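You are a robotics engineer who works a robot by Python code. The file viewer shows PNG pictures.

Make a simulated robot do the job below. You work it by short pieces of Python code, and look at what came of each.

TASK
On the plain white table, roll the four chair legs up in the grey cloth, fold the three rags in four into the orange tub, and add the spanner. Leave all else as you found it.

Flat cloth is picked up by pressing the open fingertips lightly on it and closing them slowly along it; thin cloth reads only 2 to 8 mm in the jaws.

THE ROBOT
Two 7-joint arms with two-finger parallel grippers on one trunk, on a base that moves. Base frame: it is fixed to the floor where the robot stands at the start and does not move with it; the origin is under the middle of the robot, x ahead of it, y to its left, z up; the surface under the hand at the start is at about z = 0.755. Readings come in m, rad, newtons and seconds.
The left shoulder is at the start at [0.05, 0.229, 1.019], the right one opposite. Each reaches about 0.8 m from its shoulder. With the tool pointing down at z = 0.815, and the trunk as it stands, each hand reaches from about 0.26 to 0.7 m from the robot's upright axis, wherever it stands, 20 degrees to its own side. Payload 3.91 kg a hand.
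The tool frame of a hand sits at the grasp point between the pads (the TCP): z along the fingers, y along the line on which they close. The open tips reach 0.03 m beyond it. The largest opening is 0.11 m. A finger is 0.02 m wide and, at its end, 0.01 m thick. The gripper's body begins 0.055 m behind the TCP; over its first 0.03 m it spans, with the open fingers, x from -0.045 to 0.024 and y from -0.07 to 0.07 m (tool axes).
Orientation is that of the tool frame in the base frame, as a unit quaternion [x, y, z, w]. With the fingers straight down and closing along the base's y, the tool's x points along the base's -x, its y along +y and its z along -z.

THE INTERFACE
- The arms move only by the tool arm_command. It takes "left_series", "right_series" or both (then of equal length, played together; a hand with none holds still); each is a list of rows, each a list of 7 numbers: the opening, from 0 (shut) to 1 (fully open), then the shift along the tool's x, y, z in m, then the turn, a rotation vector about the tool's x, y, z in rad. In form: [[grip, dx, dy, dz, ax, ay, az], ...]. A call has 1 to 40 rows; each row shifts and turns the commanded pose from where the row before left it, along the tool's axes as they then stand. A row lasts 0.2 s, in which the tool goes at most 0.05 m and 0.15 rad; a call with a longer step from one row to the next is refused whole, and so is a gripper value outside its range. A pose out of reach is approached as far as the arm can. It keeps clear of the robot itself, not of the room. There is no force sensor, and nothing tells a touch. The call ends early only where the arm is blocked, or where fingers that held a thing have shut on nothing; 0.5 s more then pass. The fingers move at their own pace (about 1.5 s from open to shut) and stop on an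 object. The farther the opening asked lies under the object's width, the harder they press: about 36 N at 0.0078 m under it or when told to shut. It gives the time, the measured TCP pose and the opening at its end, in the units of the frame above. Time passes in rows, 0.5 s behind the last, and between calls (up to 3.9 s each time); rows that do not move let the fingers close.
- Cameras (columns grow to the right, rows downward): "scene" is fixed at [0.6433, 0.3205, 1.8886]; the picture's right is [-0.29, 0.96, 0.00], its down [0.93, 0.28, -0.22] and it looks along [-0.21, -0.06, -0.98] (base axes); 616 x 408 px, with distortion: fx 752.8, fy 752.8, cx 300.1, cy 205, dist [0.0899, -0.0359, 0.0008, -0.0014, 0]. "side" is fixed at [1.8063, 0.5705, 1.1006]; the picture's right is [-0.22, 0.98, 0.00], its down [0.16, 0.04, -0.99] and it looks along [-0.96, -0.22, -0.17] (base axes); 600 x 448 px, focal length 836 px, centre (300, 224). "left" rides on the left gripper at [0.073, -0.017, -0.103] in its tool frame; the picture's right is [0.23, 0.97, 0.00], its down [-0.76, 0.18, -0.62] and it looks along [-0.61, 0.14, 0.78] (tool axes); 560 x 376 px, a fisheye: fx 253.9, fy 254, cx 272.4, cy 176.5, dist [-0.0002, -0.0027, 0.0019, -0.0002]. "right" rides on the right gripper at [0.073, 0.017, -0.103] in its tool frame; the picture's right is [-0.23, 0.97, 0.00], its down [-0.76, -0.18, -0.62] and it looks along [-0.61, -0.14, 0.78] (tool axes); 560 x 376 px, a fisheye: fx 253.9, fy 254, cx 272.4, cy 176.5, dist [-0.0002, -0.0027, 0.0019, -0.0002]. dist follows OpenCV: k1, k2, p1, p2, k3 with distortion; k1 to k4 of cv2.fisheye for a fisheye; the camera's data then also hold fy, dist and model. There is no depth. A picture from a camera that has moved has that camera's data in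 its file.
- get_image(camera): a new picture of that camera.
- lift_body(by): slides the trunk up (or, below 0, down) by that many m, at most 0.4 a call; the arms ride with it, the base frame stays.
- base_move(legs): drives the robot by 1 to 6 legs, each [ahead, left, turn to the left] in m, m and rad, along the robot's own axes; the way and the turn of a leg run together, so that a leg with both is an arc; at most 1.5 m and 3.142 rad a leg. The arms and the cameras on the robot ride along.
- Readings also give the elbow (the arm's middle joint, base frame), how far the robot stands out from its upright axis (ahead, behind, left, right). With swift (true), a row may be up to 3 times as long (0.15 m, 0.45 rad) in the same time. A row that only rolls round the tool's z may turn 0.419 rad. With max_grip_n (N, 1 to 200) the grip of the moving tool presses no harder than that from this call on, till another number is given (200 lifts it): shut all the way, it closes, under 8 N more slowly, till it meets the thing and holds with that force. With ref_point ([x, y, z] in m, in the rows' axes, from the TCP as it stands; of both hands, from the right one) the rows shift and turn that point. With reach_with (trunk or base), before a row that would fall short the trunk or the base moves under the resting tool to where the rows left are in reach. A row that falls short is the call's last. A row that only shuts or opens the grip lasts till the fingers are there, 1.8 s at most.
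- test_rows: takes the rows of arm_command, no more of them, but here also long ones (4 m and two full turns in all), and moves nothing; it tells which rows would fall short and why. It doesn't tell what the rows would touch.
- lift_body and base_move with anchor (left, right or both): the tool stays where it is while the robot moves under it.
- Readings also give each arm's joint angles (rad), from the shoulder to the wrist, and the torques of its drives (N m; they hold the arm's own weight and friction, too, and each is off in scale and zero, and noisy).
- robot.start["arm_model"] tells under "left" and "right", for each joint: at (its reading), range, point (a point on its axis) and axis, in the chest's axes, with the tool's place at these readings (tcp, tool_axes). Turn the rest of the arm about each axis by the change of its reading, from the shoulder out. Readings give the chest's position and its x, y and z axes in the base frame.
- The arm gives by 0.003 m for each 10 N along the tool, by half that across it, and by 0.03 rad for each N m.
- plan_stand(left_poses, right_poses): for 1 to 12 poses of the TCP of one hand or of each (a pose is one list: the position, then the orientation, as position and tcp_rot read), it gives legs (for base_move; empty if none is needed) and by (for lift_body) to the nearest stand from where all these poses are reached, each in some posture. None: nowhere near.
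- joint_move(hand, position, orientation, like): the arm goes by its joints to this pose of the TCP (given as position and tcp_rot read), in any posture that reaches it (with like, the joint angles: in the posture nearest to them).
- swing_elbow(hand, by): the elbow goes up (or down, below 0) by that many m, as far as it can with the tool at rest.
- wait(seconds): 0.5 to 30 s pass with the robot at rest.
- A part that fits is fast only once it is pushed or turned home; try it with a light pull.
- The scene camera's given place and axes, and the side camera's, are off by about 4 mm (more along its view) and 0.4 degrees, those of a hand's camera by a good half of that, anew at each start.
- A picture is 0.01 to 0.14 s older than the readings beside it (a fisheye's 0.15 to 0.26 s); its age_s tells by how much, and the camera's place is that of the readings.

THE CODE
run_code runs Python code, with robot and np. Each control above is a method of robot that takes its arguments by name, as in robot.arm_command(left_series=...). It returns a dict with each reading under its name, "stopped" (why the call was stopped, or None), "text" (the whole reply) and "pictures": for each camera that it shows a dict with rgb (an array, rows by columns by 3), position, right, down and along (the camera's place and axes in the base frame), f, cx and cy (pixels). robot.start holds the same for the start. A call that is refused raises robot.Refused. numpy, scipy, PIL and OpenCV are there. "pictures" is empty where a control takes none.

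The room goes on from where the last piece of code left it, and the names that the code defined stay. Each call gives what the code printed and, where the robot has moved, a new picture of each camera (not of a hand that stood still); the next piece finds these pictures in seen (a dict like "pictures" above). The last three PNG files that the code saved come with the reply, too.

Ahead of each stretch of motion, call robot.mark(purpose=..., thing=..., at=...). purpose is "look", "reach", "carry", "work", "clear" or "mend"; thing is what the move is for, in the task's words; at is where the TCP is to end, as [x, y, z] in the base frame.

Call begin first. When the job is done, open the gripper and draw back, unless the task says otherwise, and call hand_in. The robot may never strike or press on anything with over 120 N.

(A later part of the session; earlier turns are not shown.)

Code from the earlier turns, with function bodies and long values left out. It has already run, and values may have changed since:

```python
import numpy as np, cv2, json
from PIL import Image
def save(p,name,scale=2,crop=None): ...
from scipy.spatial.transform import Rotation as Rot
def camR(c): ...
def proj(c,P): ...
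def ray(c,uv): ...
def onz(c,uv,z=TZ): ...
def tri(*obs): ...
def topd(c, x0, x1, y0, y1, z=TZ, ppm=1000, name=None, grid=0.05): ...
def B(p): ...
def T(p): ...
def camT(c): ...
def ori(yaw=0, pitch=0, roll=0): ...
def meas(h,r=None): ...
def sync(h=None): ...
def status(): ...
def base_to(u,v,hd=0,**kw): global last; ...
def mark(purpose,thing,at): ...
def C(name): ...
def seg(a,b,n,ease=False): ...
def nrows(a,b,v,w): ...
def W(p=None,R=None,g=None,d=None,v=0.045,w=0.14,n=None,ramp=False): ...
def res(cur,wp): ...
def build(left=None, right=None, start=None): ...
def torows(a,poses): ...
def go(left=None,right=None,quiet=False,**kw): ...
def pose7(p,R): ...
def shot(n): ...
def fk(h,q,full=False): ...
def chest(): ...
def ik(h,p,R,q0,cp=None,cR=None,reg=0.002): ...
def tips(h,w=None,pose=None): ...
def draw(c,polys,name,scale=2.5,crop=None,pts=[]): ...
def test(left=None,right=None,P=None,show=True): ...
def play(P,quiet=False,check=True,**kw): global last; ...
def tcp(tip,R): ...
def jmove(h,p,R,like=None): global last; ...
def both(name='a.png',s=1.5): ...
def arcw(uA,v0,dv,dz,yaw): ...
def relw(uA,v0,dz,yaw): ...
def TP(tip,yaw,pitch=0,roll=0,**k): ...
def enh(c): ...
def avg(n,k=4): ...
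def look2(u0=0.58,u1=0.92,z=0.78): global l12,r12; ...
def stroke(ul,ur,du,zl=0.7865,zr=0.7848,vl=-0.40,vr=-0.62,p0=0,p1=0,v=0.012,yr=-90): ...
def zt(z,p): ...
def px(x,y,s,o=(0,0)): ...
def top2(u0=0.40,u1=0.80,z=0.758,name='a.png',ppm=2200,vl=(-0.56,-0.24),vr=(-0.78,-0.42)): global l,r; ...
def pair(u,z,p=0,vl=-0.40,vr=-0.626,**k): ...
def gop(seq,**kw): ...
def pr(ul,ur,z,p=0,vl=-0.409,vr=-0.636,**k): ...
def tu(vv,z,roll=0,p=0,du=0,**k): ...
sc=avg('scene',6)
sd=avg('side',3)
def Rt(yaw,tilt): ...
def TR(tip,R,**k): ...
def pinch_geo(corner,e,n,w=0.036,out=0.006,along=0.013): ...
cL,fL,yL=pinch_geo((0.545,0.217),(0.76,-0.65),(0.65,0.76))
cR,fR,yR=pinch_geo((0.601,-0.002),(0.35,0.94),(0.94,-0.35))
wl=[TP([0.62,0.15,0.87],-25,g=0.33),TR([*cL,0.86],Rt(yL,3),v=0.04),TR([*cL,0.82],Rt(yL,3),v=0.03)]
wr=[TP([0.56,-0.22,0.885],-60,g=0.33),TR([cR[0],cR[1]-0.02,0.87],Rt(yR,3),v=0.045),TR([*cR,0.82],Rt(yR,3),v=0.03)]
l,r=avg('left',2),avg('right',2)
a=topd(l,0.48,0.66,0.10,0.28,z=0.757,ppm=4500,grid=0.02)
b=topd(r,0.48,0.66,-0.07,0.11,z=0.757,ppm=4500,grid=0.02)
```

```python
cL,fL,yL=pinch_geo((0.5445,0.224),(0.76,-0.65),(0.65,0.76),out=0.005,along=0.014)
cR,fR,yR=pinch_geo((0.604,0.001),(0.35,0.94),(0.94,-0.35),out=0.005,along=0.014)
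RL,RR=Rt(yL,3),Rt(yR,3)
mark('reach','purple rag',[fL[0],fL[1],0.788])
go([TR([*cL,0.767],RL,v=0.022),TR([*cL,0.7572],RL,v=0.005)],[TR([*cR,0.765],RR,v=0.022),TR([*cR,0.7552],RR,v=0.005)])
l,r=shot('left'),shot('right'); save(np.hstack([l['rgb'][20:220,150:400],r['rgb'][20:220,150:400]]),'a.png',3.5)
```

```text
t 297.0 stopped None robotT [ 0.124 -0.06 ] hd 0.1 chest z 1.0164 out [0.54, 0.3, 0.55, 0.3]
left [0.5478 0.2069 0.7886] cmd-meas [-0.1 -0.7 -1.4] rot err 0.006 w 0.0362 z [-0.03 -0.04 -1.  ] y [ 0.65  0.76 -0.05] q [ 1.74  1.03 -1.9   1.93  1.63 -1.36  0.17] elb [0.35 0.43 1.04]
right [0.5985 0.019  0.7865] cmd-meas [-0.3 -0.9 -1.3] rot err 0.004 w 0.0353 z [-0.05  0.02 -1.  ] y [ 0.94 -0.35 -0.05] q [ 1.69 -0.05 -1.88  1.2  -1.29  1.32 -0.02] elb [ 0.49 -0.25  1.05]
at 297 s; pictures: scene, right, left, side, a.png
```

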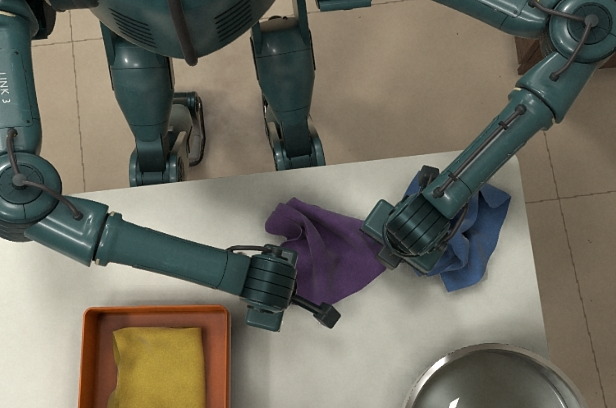

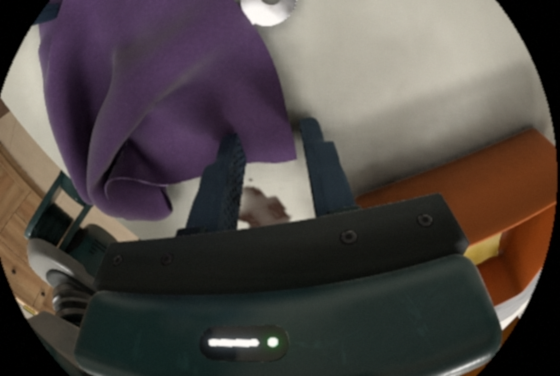

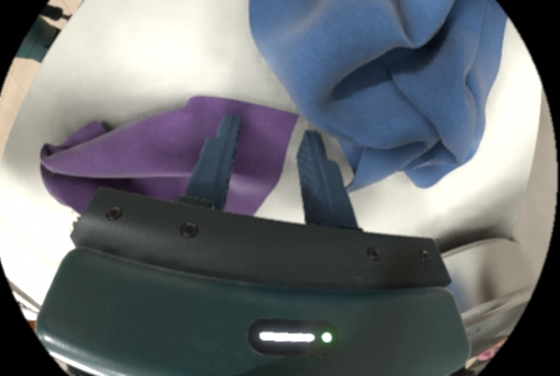

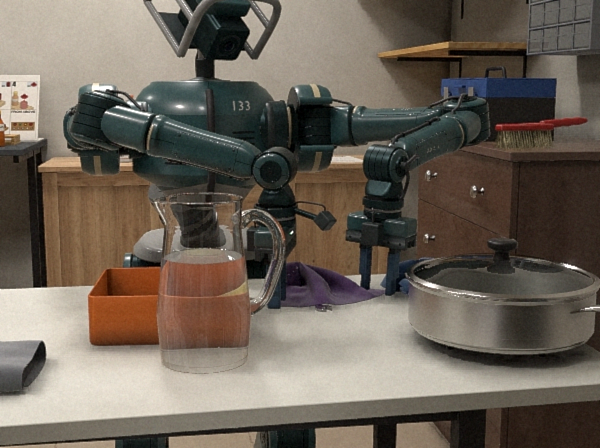

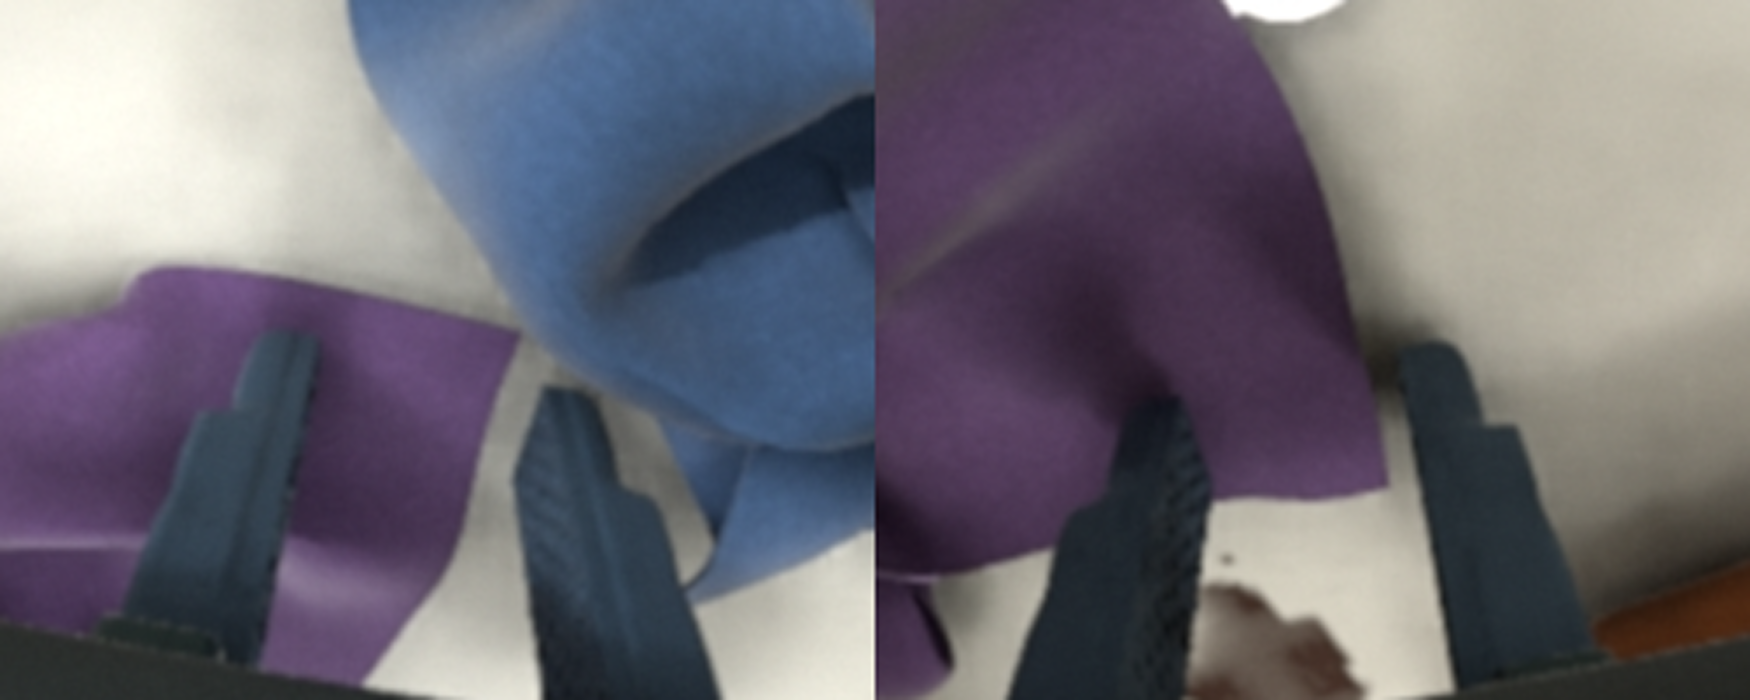

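```python
go([TR([*fL,0.7568],RL,g=0,n=6,ramp=True),W(n=2)],[TR([*fR,0.7548],RR,g=0,n=6,ramp=True),W(n=2)])
l,r=shot('left'),shot('right'); save(np.hstack([l['rgb'][20:220,150:400],r['rgb'][20:220,150:400]]),'a.png',3.5)
mark('carry','purple rag',[0.50,0.01,1.10])
go([TR([fL[0],fL[1]+0.003,0.785],RL,v=0.015),TP([0.52,0.215,0.87],-72,v=0.03),TP([0.50,0.235,1.07],-90,v=0.04)],[TR([fR[0]-0.003,fR[1],0.785],RR,v=0.015),TP([0.54,0.012,0.87],-98,v=0.03),TP([0.50,0.012,1.07],-90,v=0.04)])
```

```text
t 298.7 stopped None robotT [ 0.124 -0.06 ] hd 0.1 chest z 1.0155 out [0.52, 0.3, 0.55, 0.3]
left [0.538  0.1943 0.7884] cmd-meas [-1.3 -1.  -1.6] rot err 0.005 w 0.0025 z [-0.04 -0.04 -1.  ] y [ 0.65  0.76 -0.05] q [ 1.76  1.01 -1.93  1.97  1.64 -1.34  0.22] elb [0.36 0.43 1.04]
right [0.5827 0.0247 0.7862] cmd-meas [-0.5 -0.6 -1.4] rot err 0.005 w 0.0023 z [-0.04  0.02 -1.  ] y [ 0.94 -0.35 -0.05] q [ 1.7  -0.05 -1.88  1.26 -1.3   1.31  0.04] elb [ 0.49 -0.25  1.05]
t 301.8 stopped None robotT [ 0.124 -0.06 ] hd 0.1 chest z 1.0163 out [0.43, 0.3, 0.54, 0.3]
left [0.5    0.236  1.1004] cmd-meas [-0.  -1.  -0.4] rot err 0.002 w 0.0025 z [ 0.  0. -1.] y [1. 0. 0.] q [ 2.4   0.99 -1.74  1.73  2.13 -2.01 -0.74] elb [0.31 0.42 1.15]
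right [0.4995 0.012  1.0998] cmd-meas [0.5 0.  0.2] rot err 0.005 w 0.0023 z [-0.  0. -1.] y [ 1. -0. -0.] q [ 2.22  0.   -1.49  1.26 -0.96  1.82 -0.2 ] elb [ 0.43 -0.27  1.2 ]
at 302 s; pictures: scene, right, left, side, a.png
```

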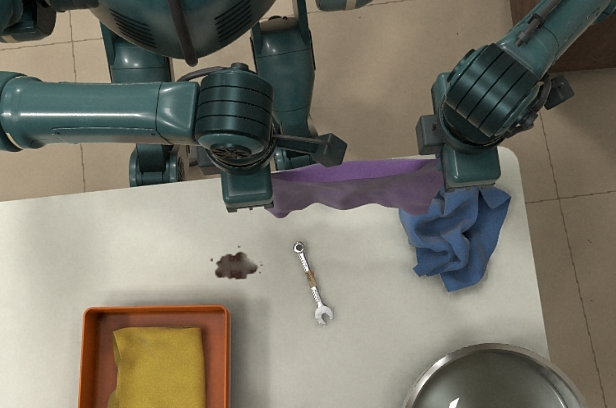

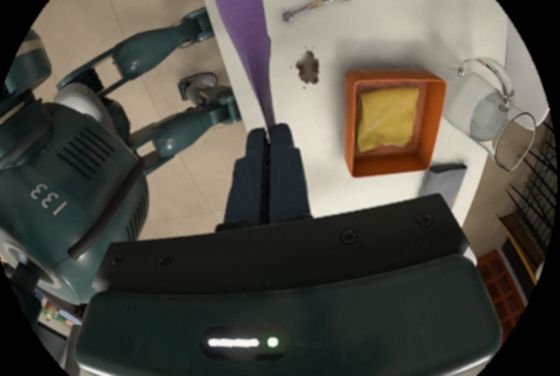

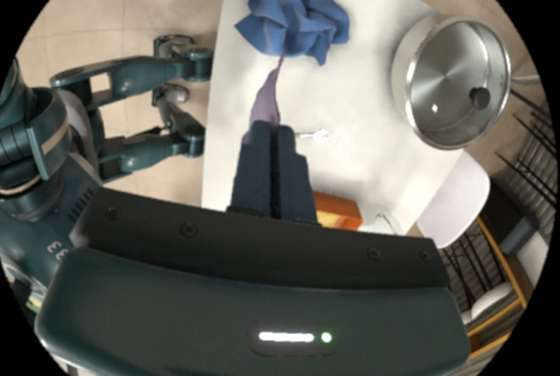

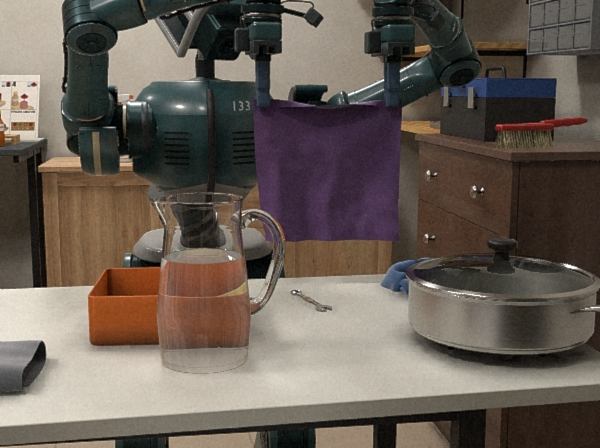

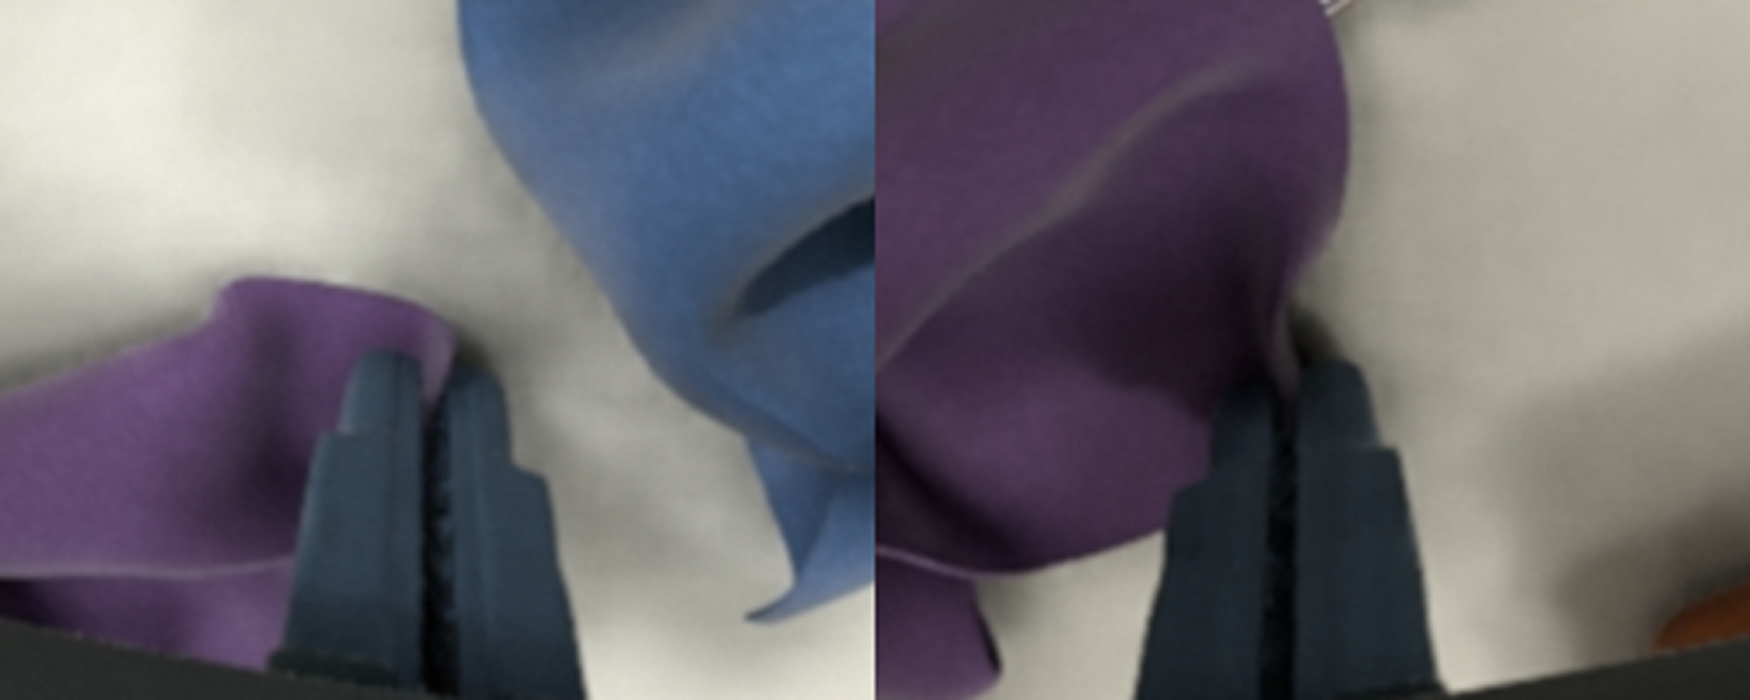

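```python
sd=avg('side',3); save(enh(sd),'a.png',4,(210,60,470,330))
l,r=both('b.png',1.6)
save(avg('scene',2),'c.png',3,(180,130,560,360))
```

```text
at 303 s; pictures: a.png, b.png, c.png
```

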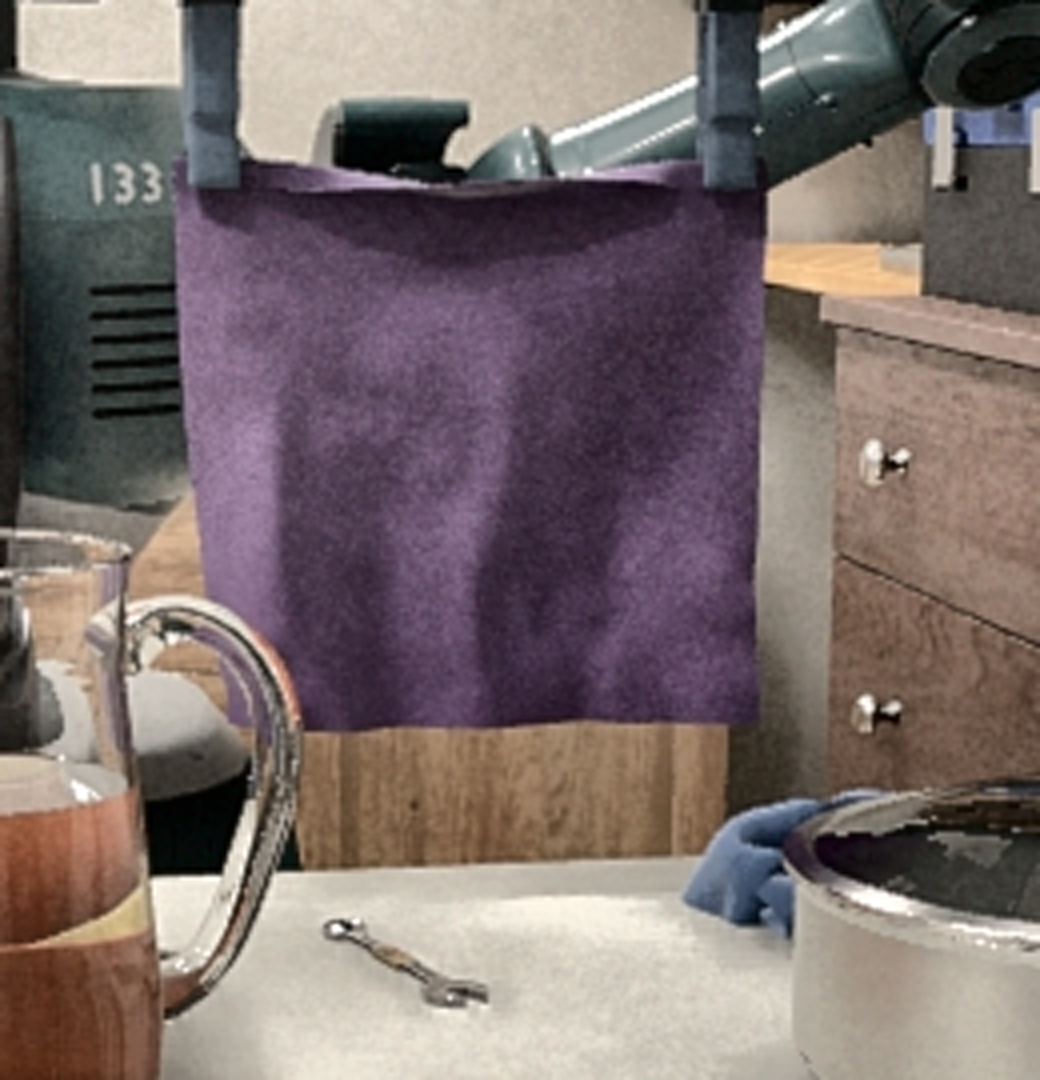

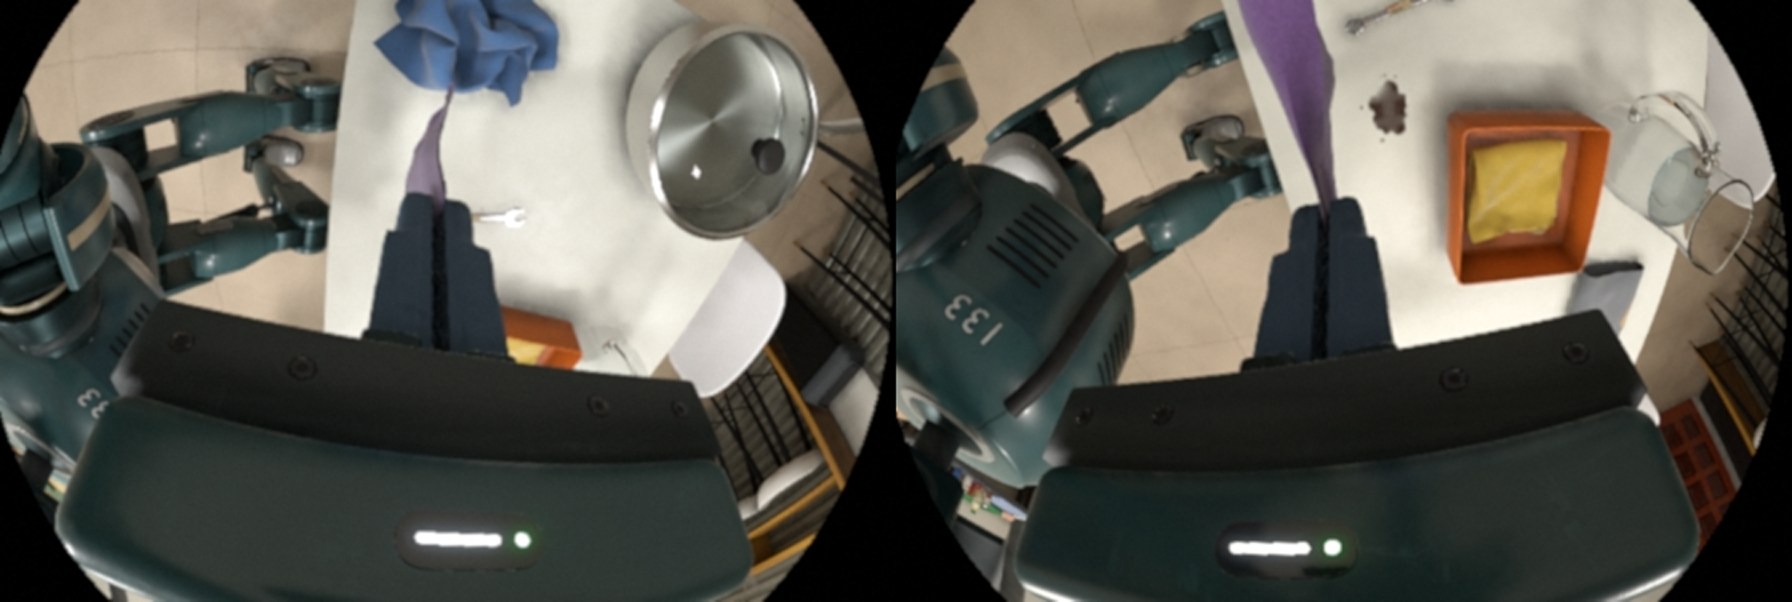

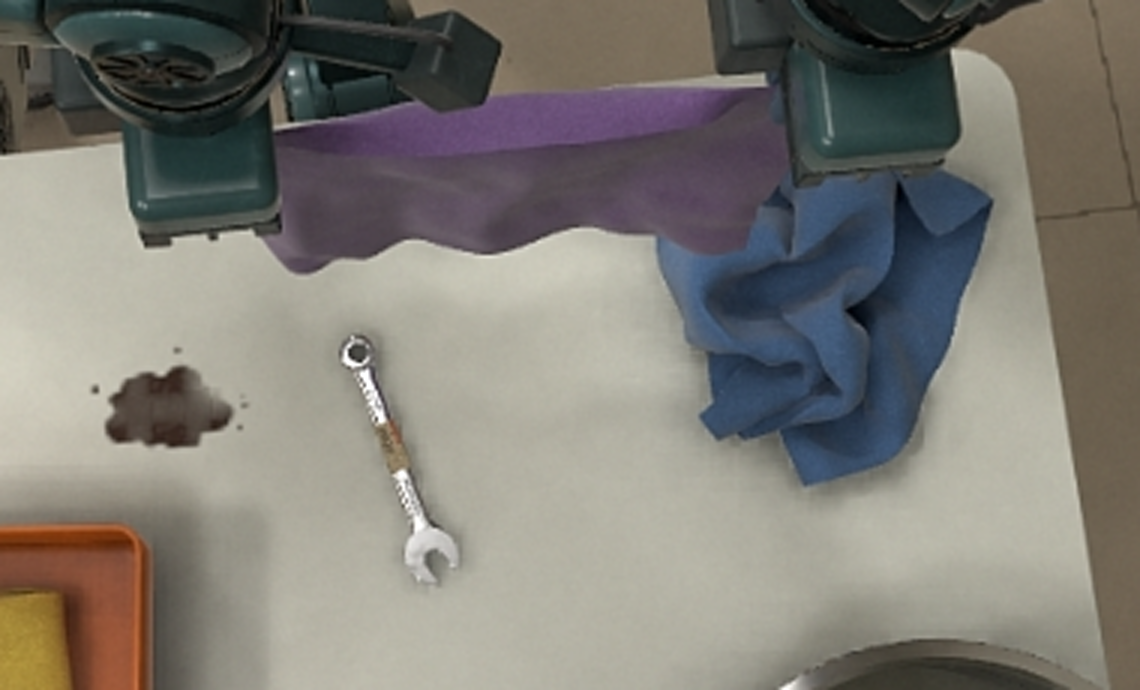

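```python
mark('carry','purple rag',[0.44,-0.36,0.855])
base_to(0.122,-0.37); status()
def p2(u,z,p=0,vl=-0.365,sp=0.226,**k): return TP([u,vl,z],-90,p,**k),TP([u,vl-sp,z],-90,p,**k)
seq=[p2(0.53,1.065,vl=-0.26,v=0.04),p2(0.61,1.025,2,vl=-0.355,v=0.035),p2(0.645,1.0,3,v=0.016),p2(0.638,0.978,2,v=0.015),p2(0.55,0.90,0,v=0.025),p2(0.44,0.825,0,v=0.025)]
gop(seq)
top2(0.40,0.70,vl=(-0.56,-0.28),vr=(-0.70,-0.48),ppm=3000)
l,r=both('b.png',1.6)
```

```text
t 306.6 stopped None robotT [ 0.129 -0.363] hd 0.1 chest z 1.0164 out [0.43, 0.3, 0.54, 0.3]
left [ 0.4985 -0.0698  1.0997] cmd-meas [0. 0. 0.] rot err 0.000 w 0.0025 z [ 0.  0. -1.] y [ 1. -0.  0.] q [ 2.4   0.99 -1.74  1.73  2.12 -2.01 -0.75] elb [0.3  0.11 1.15]
right [ 0.4981 -0.2933  1.0994] cmd-meas [0. 0. 0.] rot err 0.000 w 0.0023 z [-0.  0. -1.] y [ 1. -0. -0.] q [ 2.22  0.   -1.49  1.26 -0.96  1.82 -0.2 ] elb [ 0.42 -0.57  1.21]
t 312.1 stopped None robotT [ 0.129 -0.363] hd 0.1 chest z 1.0159 out [0.38, 0.3, 0.33, 0.56]
left [ 0.44   -0.3645  0.8548] cmd-meas [ 0.  -0.5  0.2] rot err 0.004 w 0.0025 z [ 0.  0. -1.] y [ 1. -0.  0.] q [ 2.13  0.19 -1.97  2.05  1.97 -1.11  0.07] elb [ 0.44 -0.09  1.17]
right [ 0.4401 -0.5907  0.8548] cmd-meas [-0.1 -0.3  0.2] rot err 0.007 w 0.0023 z [ 0.01  0.   -1.  ] y [ 1.   -0.    0.01] q [ 1.93  1.14 -1.84  2.38 -1.43  1.5  -0.35] elb [ 0.32 -0.87  1.06]
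at 312 s; pictures: scene, right, left, side, a.png, b.png
```

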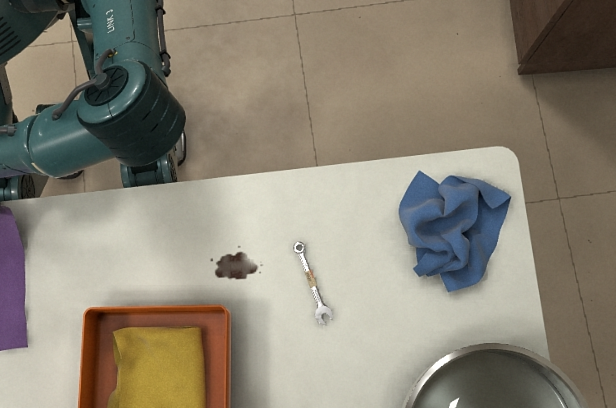

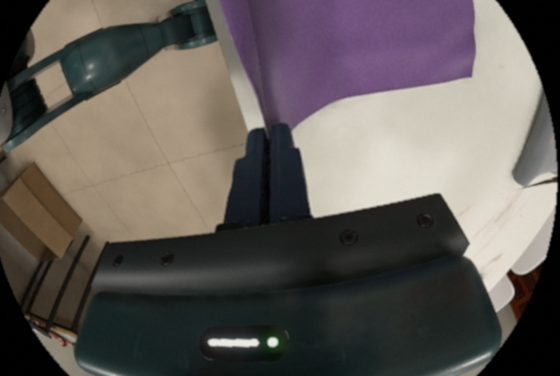

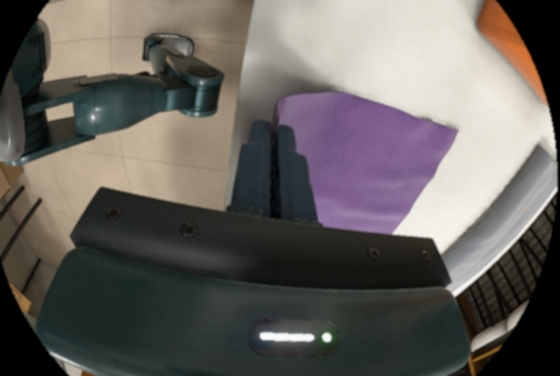

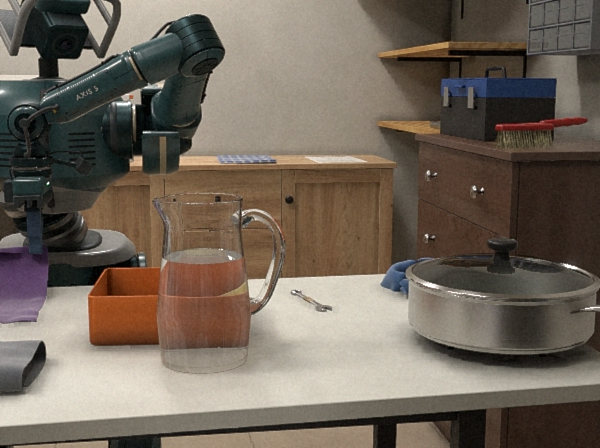

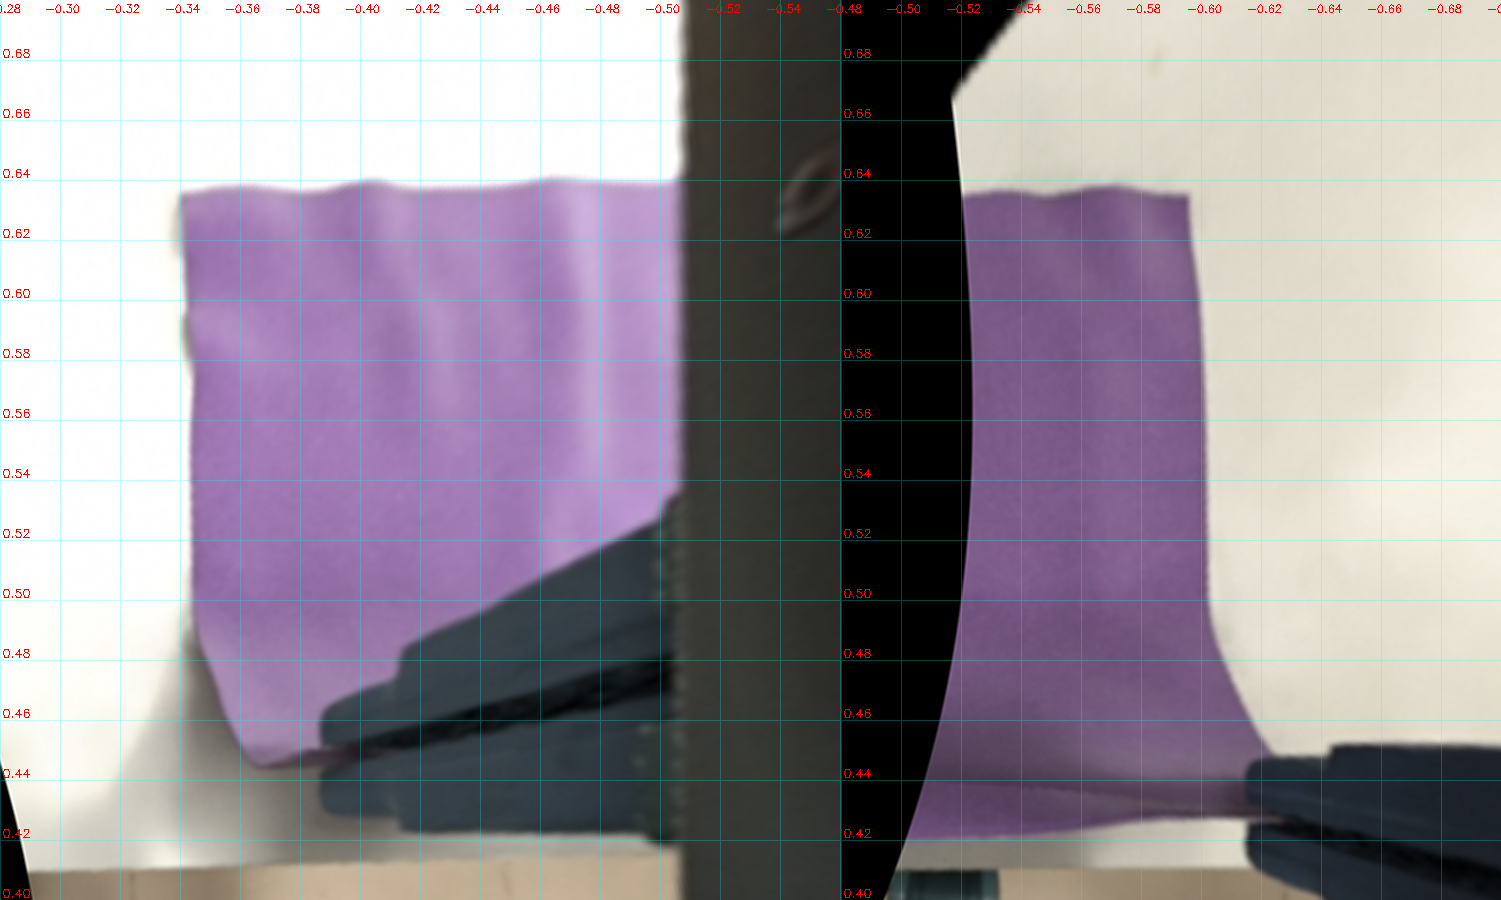

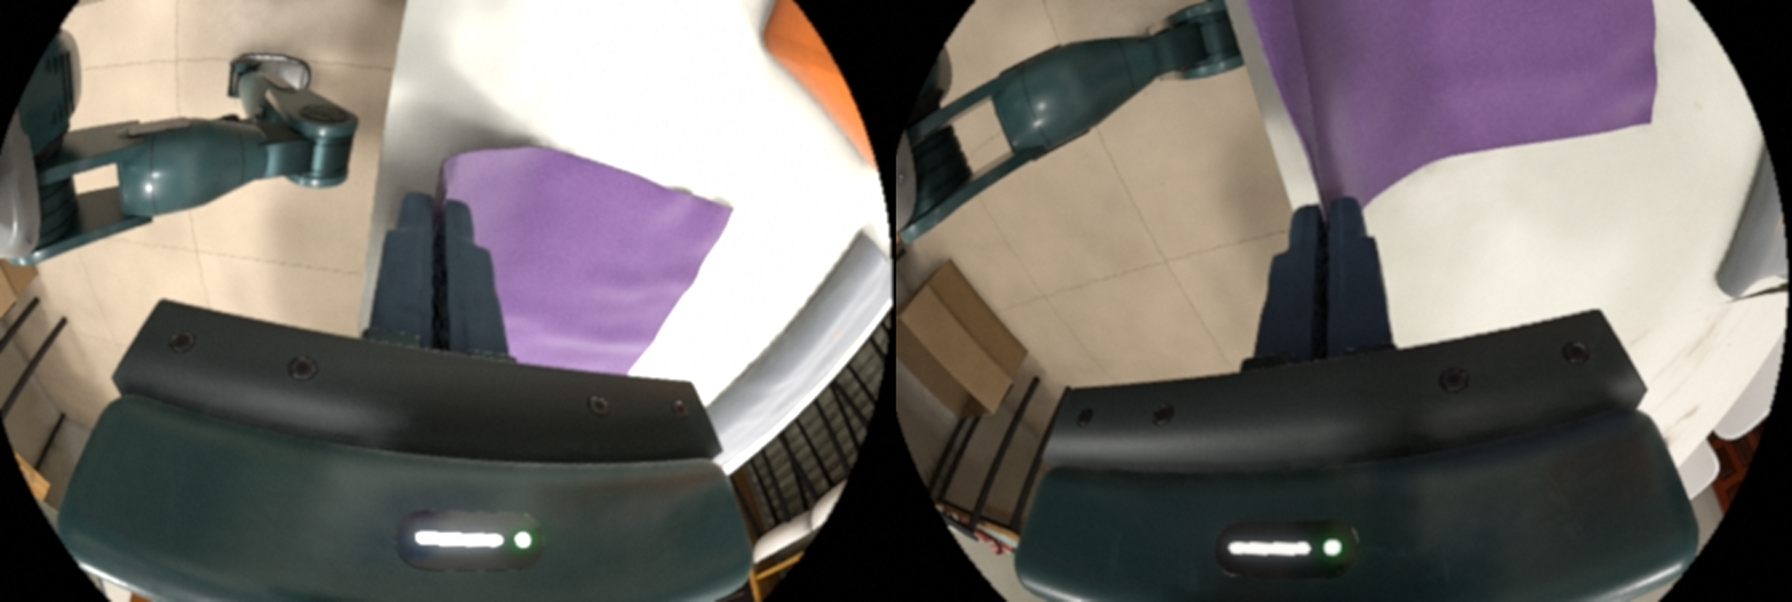

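```python
mark('work','purple rag',[0.622,-0.358,0.80])
gop([p2(0.478,0.845,-3,vl=-0.361,v=0.025),p2(0.535,0.843,-9,vl=-0.359,v=0.025),p2(0.585,0.808,-15,vl=-0.358,v=0.022),p2(0.613,0.771,-20,vl=-0.358,v=0.015)],quiet=True)
top2(0.46,0.70,vl=(-0.50,-0.28),vr=(-0.70,-0.48),ppm=3000,name='c.png')
mark('clear','purple rag',[0.62,-0.36,0.87])
gop([p2(0.63,0.7695,-11,vl=-0.358,g=0.32,n=3,ramp=True),p2(0.666,0.768,0,vl=-0.358,v=0.012),p2(0.668,0.79,0,vl=-0.358,v=0.025)],quiet=True)
go([TP([0.63,-0.34,0.86],-80,v=0.04),TP([0.60,-0.27,0.89],-45,v=0.04)],[TP([0.63,-0.60,0.84],-70,v=0.04),TP([0.585,-0.595,0.83],-30,g=0.37,v=0.04)])
top2(0.46,0.70,vl=(-0.62,-0.28),vr=(-0.66,-0.32),ppm=2600)
l,r=both('b.png',1.6)
```

```text
t 319.0 stopped None robotT [ 0.129 -0.363] hd 0.1 chest z 1.0169 out [0.53, 0.3, 0.39, 0.52]
left [ 0.6002 -0.2703  0.9204] cmd-meas [-0.2  0.3 -0.4] rot err 0.003 w 0.0356 z [ 0.  0. -1.] y [0.71 0.71 0.  ] q [ 2.17  0.38 -2.11  1.6   2.14 -1.31  0.2 ] elb [ 0.42 -0.03  1.18]
right [ 0.5851 -0.5959  0.8601] cmd-meas [-0.1  0.9 -0.1] rot err 0.005 w 0.0412 z [ 0.  0. -1.] y [0.5  0.87 0.  ] q [ 1.83  0.88 -1.8   1.81 -1.42  1.5  -1.71] elb [ 0.38 -0.82  1.07]
at 319 s; pictures: scene, right, left, side, c.png, a.png, b.png
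```

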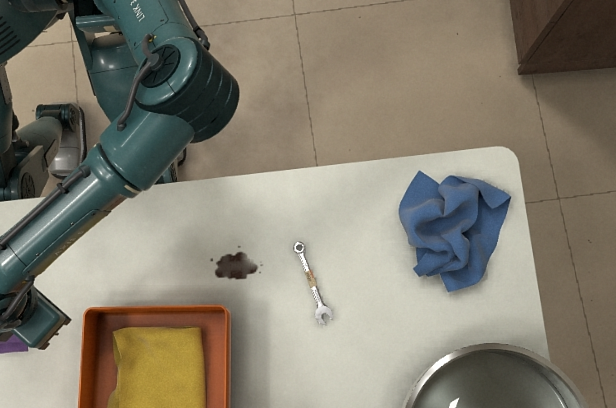

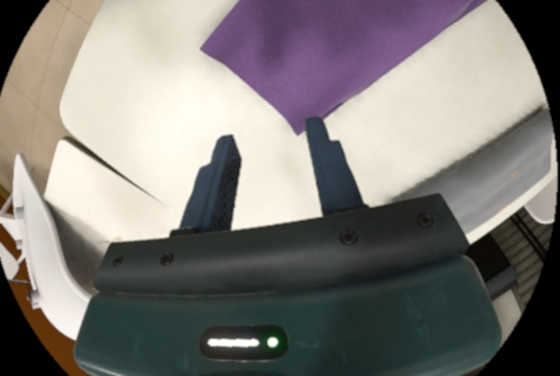

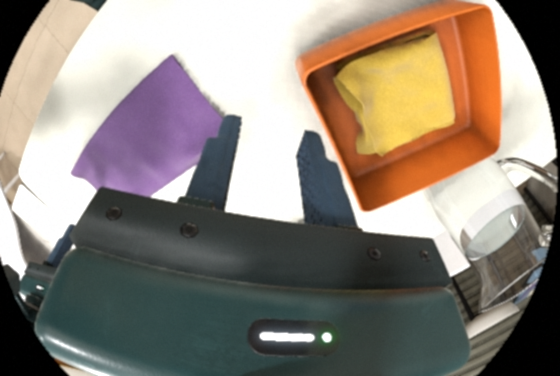

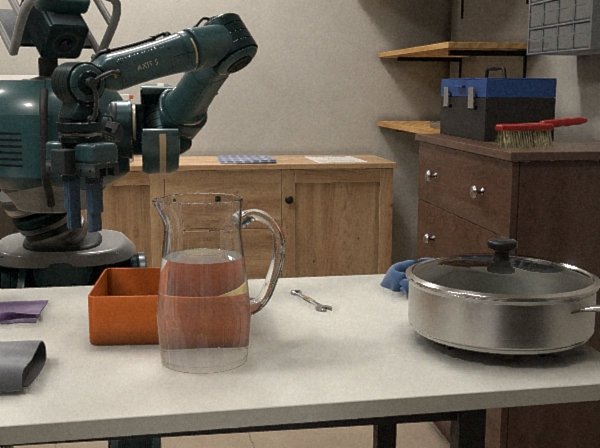

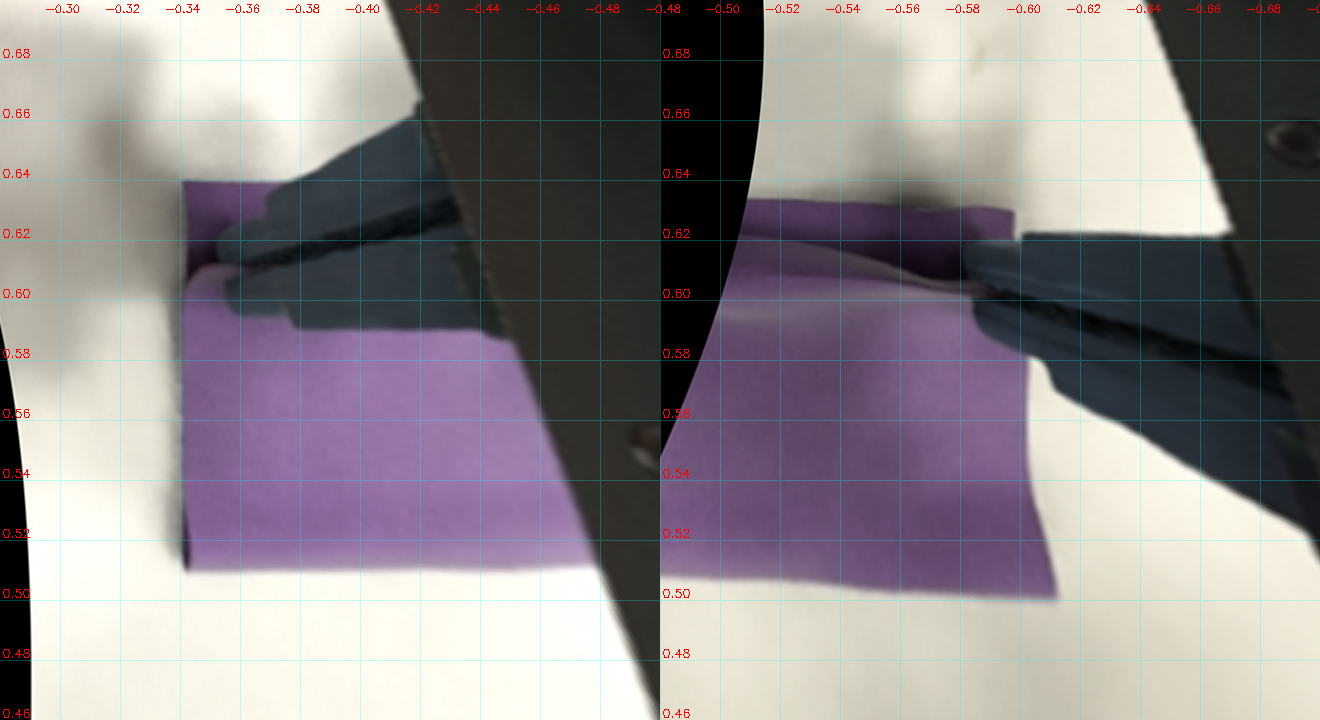

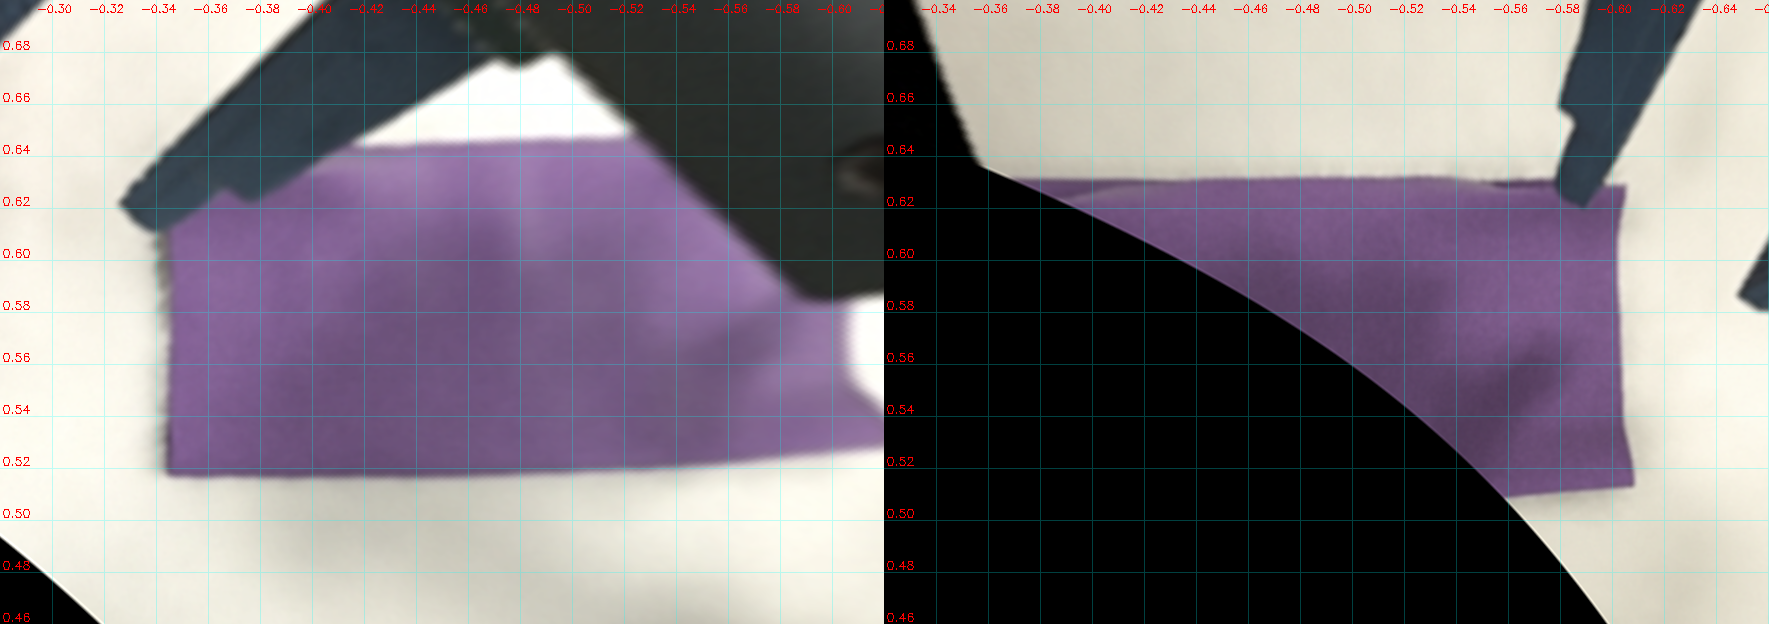

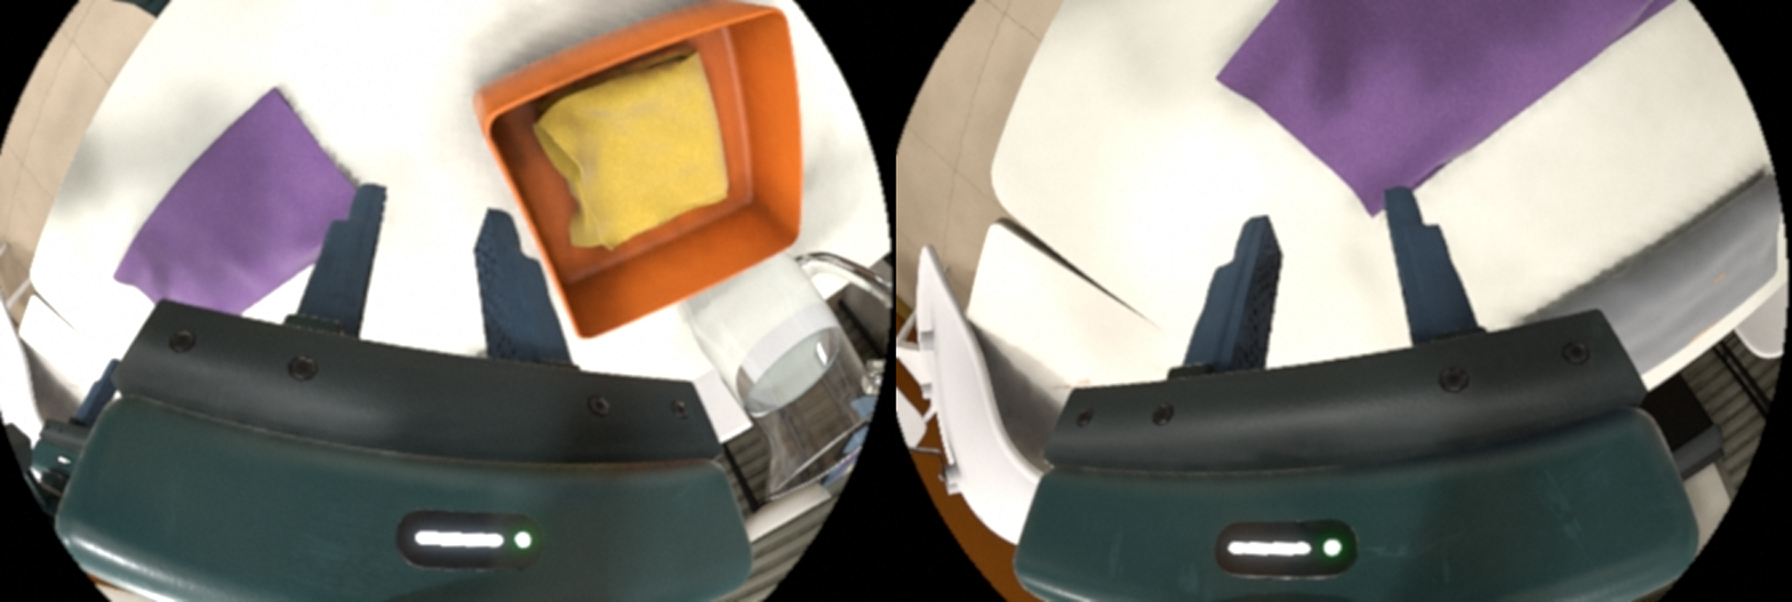

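```python
save(enh(avg('side',4)),'a.png',12,(0,285,80,340))
save(enh(avg('scene',4)),'b.png',10,(0,290,80,370))
save(enh(r),'c.png',5,(330,0,520,130))
```

```text
at 319 s; pictures: a.png, b.png, c.png
```

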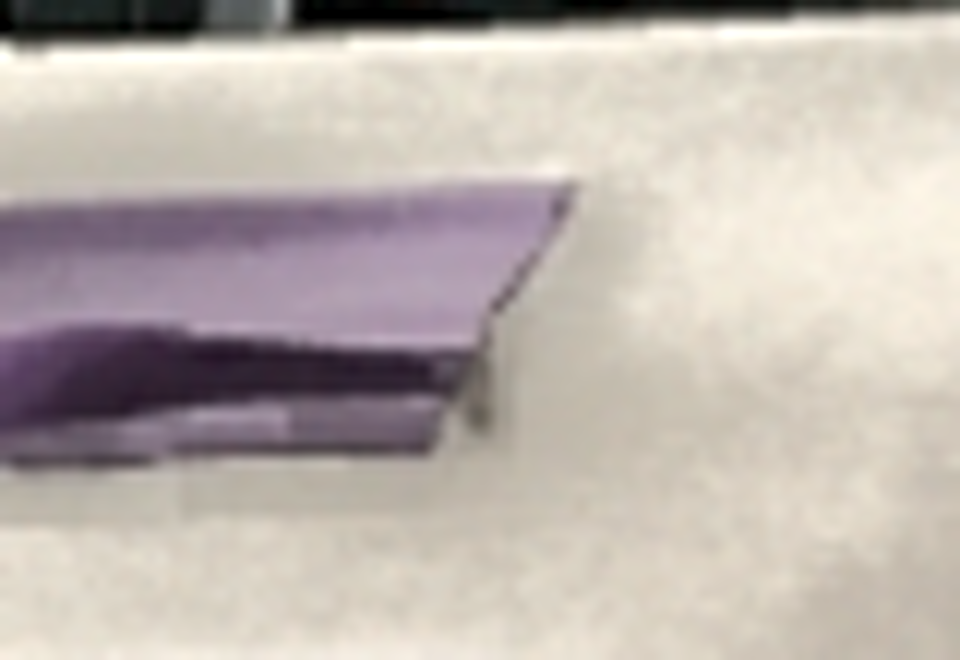

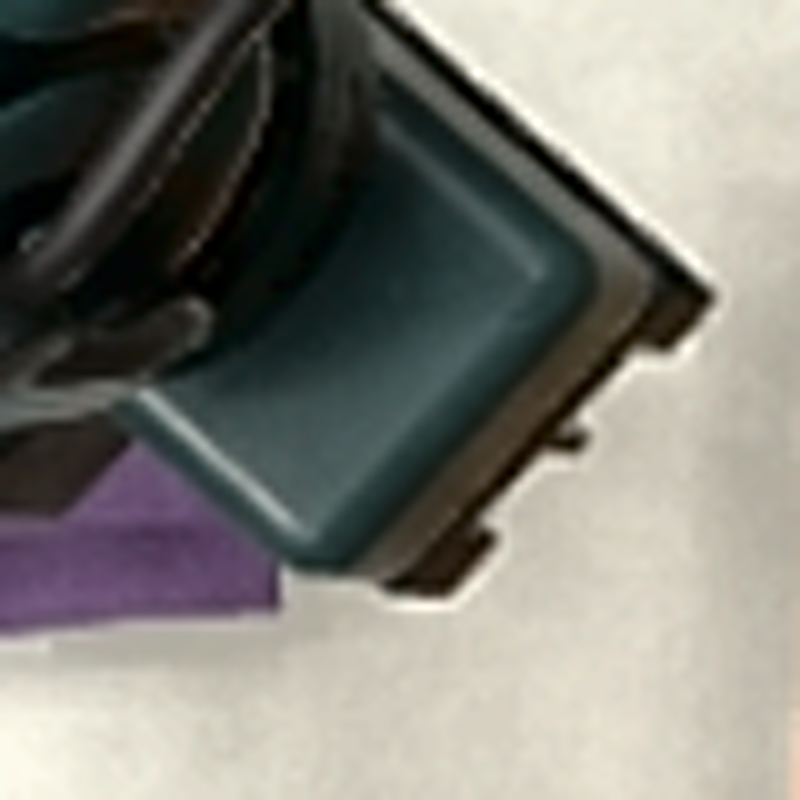

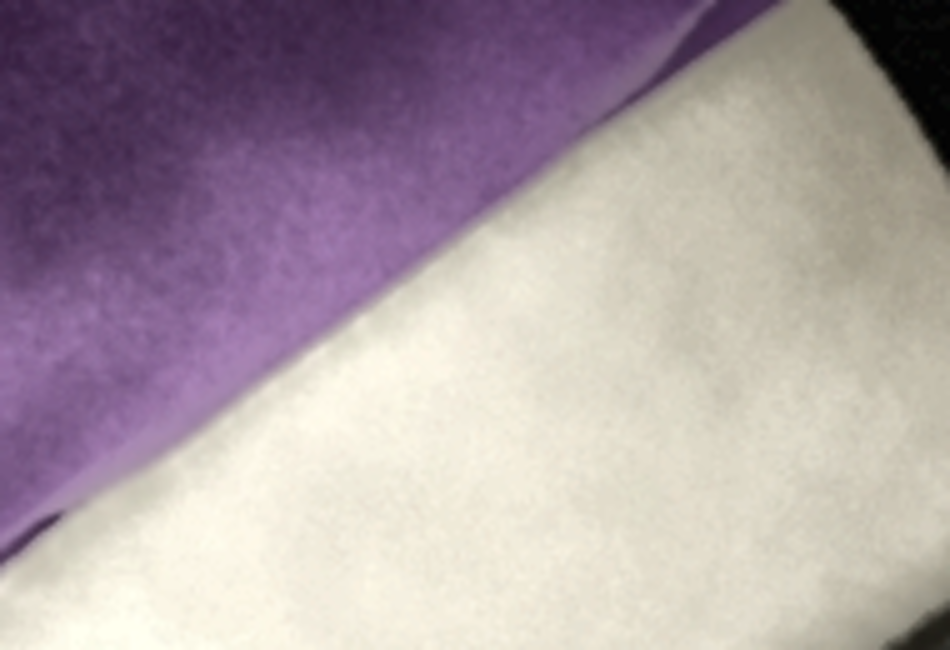

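```python
mark('reach','purple rag',[0.572,-0.572,0.787])
go(right=[TP([0.573,-0.59,0.785],-3,0,5,g=0.37,v=0.025),TP([0.572,-0.589,0.766],0,0,5,v=0.015),TP([0.572,-0.589,0.7565],0,0,5,v=0.005)])
r=shot('right'); save(r,'a.png',4,(130,0,430,230))
go(right=[TP([0.572,-0.571,0.7568],0,0,8,g=0,n=6,ramp=True),W(n=2)])
r=shot('right'); save(r,'b.png',4,(130,0,430,230))
mark('work','purple rag',[0.572,-0.50,0.88])
go(right=[TP([0.572,-0.568,0.78],0,0,6,v=0.015),TP([0.572,-0.548,0.825],0,0,2,v=0.025)])
r=shot('right'); save(r,'c.png',3)
```

```text
t 320.9 stopped None robotT [ 0.129 -0.363] hd 0.1 chest z 1.0164 out [0.53, 0.3, 0.4, 0.53]
left [ 0.6002 -0.27    0.9202] cmd-meas [-0.2 -0.  -0.2] rot err 0.004 w 0.0356 z [ 0.  0. -1.] y [0.71 0.7  0.  ] q [ 2.17  0.38 -2.1   1.6   2.14 -1.31  0.2 ] elb [ 0.42 -0.03  1.17]
right [ 0.572  -0.5919  0.7871] cmd-meas [-0.   0.3 -0.7] rot err 0.007 w 0.0412 z [ 0.    0.08 -1.  ] y [-0.    1.    0.08] q [ 1.68  0.94 -1.84  1.86 -1.51  1.31 -2.23] elb [ 0.38 -0.83  1.03]
t 322.5 stopped None robotT [ 0.129 -0.363] hd 0.1 chest z 1.0164 out [0.53, 0.3, 0.4, 0.53]
left [ 0.6001 -0.27    0.9202] cmd-meas [-0.1 -0.  -0.2] rot err 0.004 w 0.0356 z [ 0.  0. -1.] y [0.71 0.7  0.  ] q [ 2.17  0.38 -2.1   1.6   2.14 -1.31  0.2 ] elb [ 0.42 -0.03  1.17]
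right [ 0.5725 -0.5759  0.7883] cmd-meas [-0.5  0.7 -1.8] rot err 0.008 w 0.007 z [ 0.01  0.14 -0.99] y [0.   0.99 0.14] q [ 1.67  0.92 -1.82  1.86 -1.48  1.27 -2.22] elb [ 0.38 -0.83  1.03]
t 324.1 stopped None robotT [ 0.129 -0.363] hd 0.1 chest z 1.0172 out [0.53, 0.3, 0.39, 0.5]
left [ 0.6002 -0.27    0.9201] cmd-meas [-0.2 -0.  -0.1] rot err 0.004 w 0.0356 z [ 0.  0. -1.] y [0.71 0.7  0.  ] q [ 2.17  0.38 -2.11  1.6   2.14 -1.31  0.2 ] elb [ 0.42 -0.03  1.18]
right [ 0.5719 -0.5496  0.8555] cmd-meas [ 0.1  0.6 -0.5] rot err 0.003 w 0.0022 z [ 0.    0.03 -1.  ] y [0.   1.   0.03] q [ 1.81  0.81 -1.78  1.86 -1.4   1.46 -2.11] elb [ 0.4  -0.8   1.07]
at 324 s; pictures: scene, right, side, a.png, b.png, c.png
```

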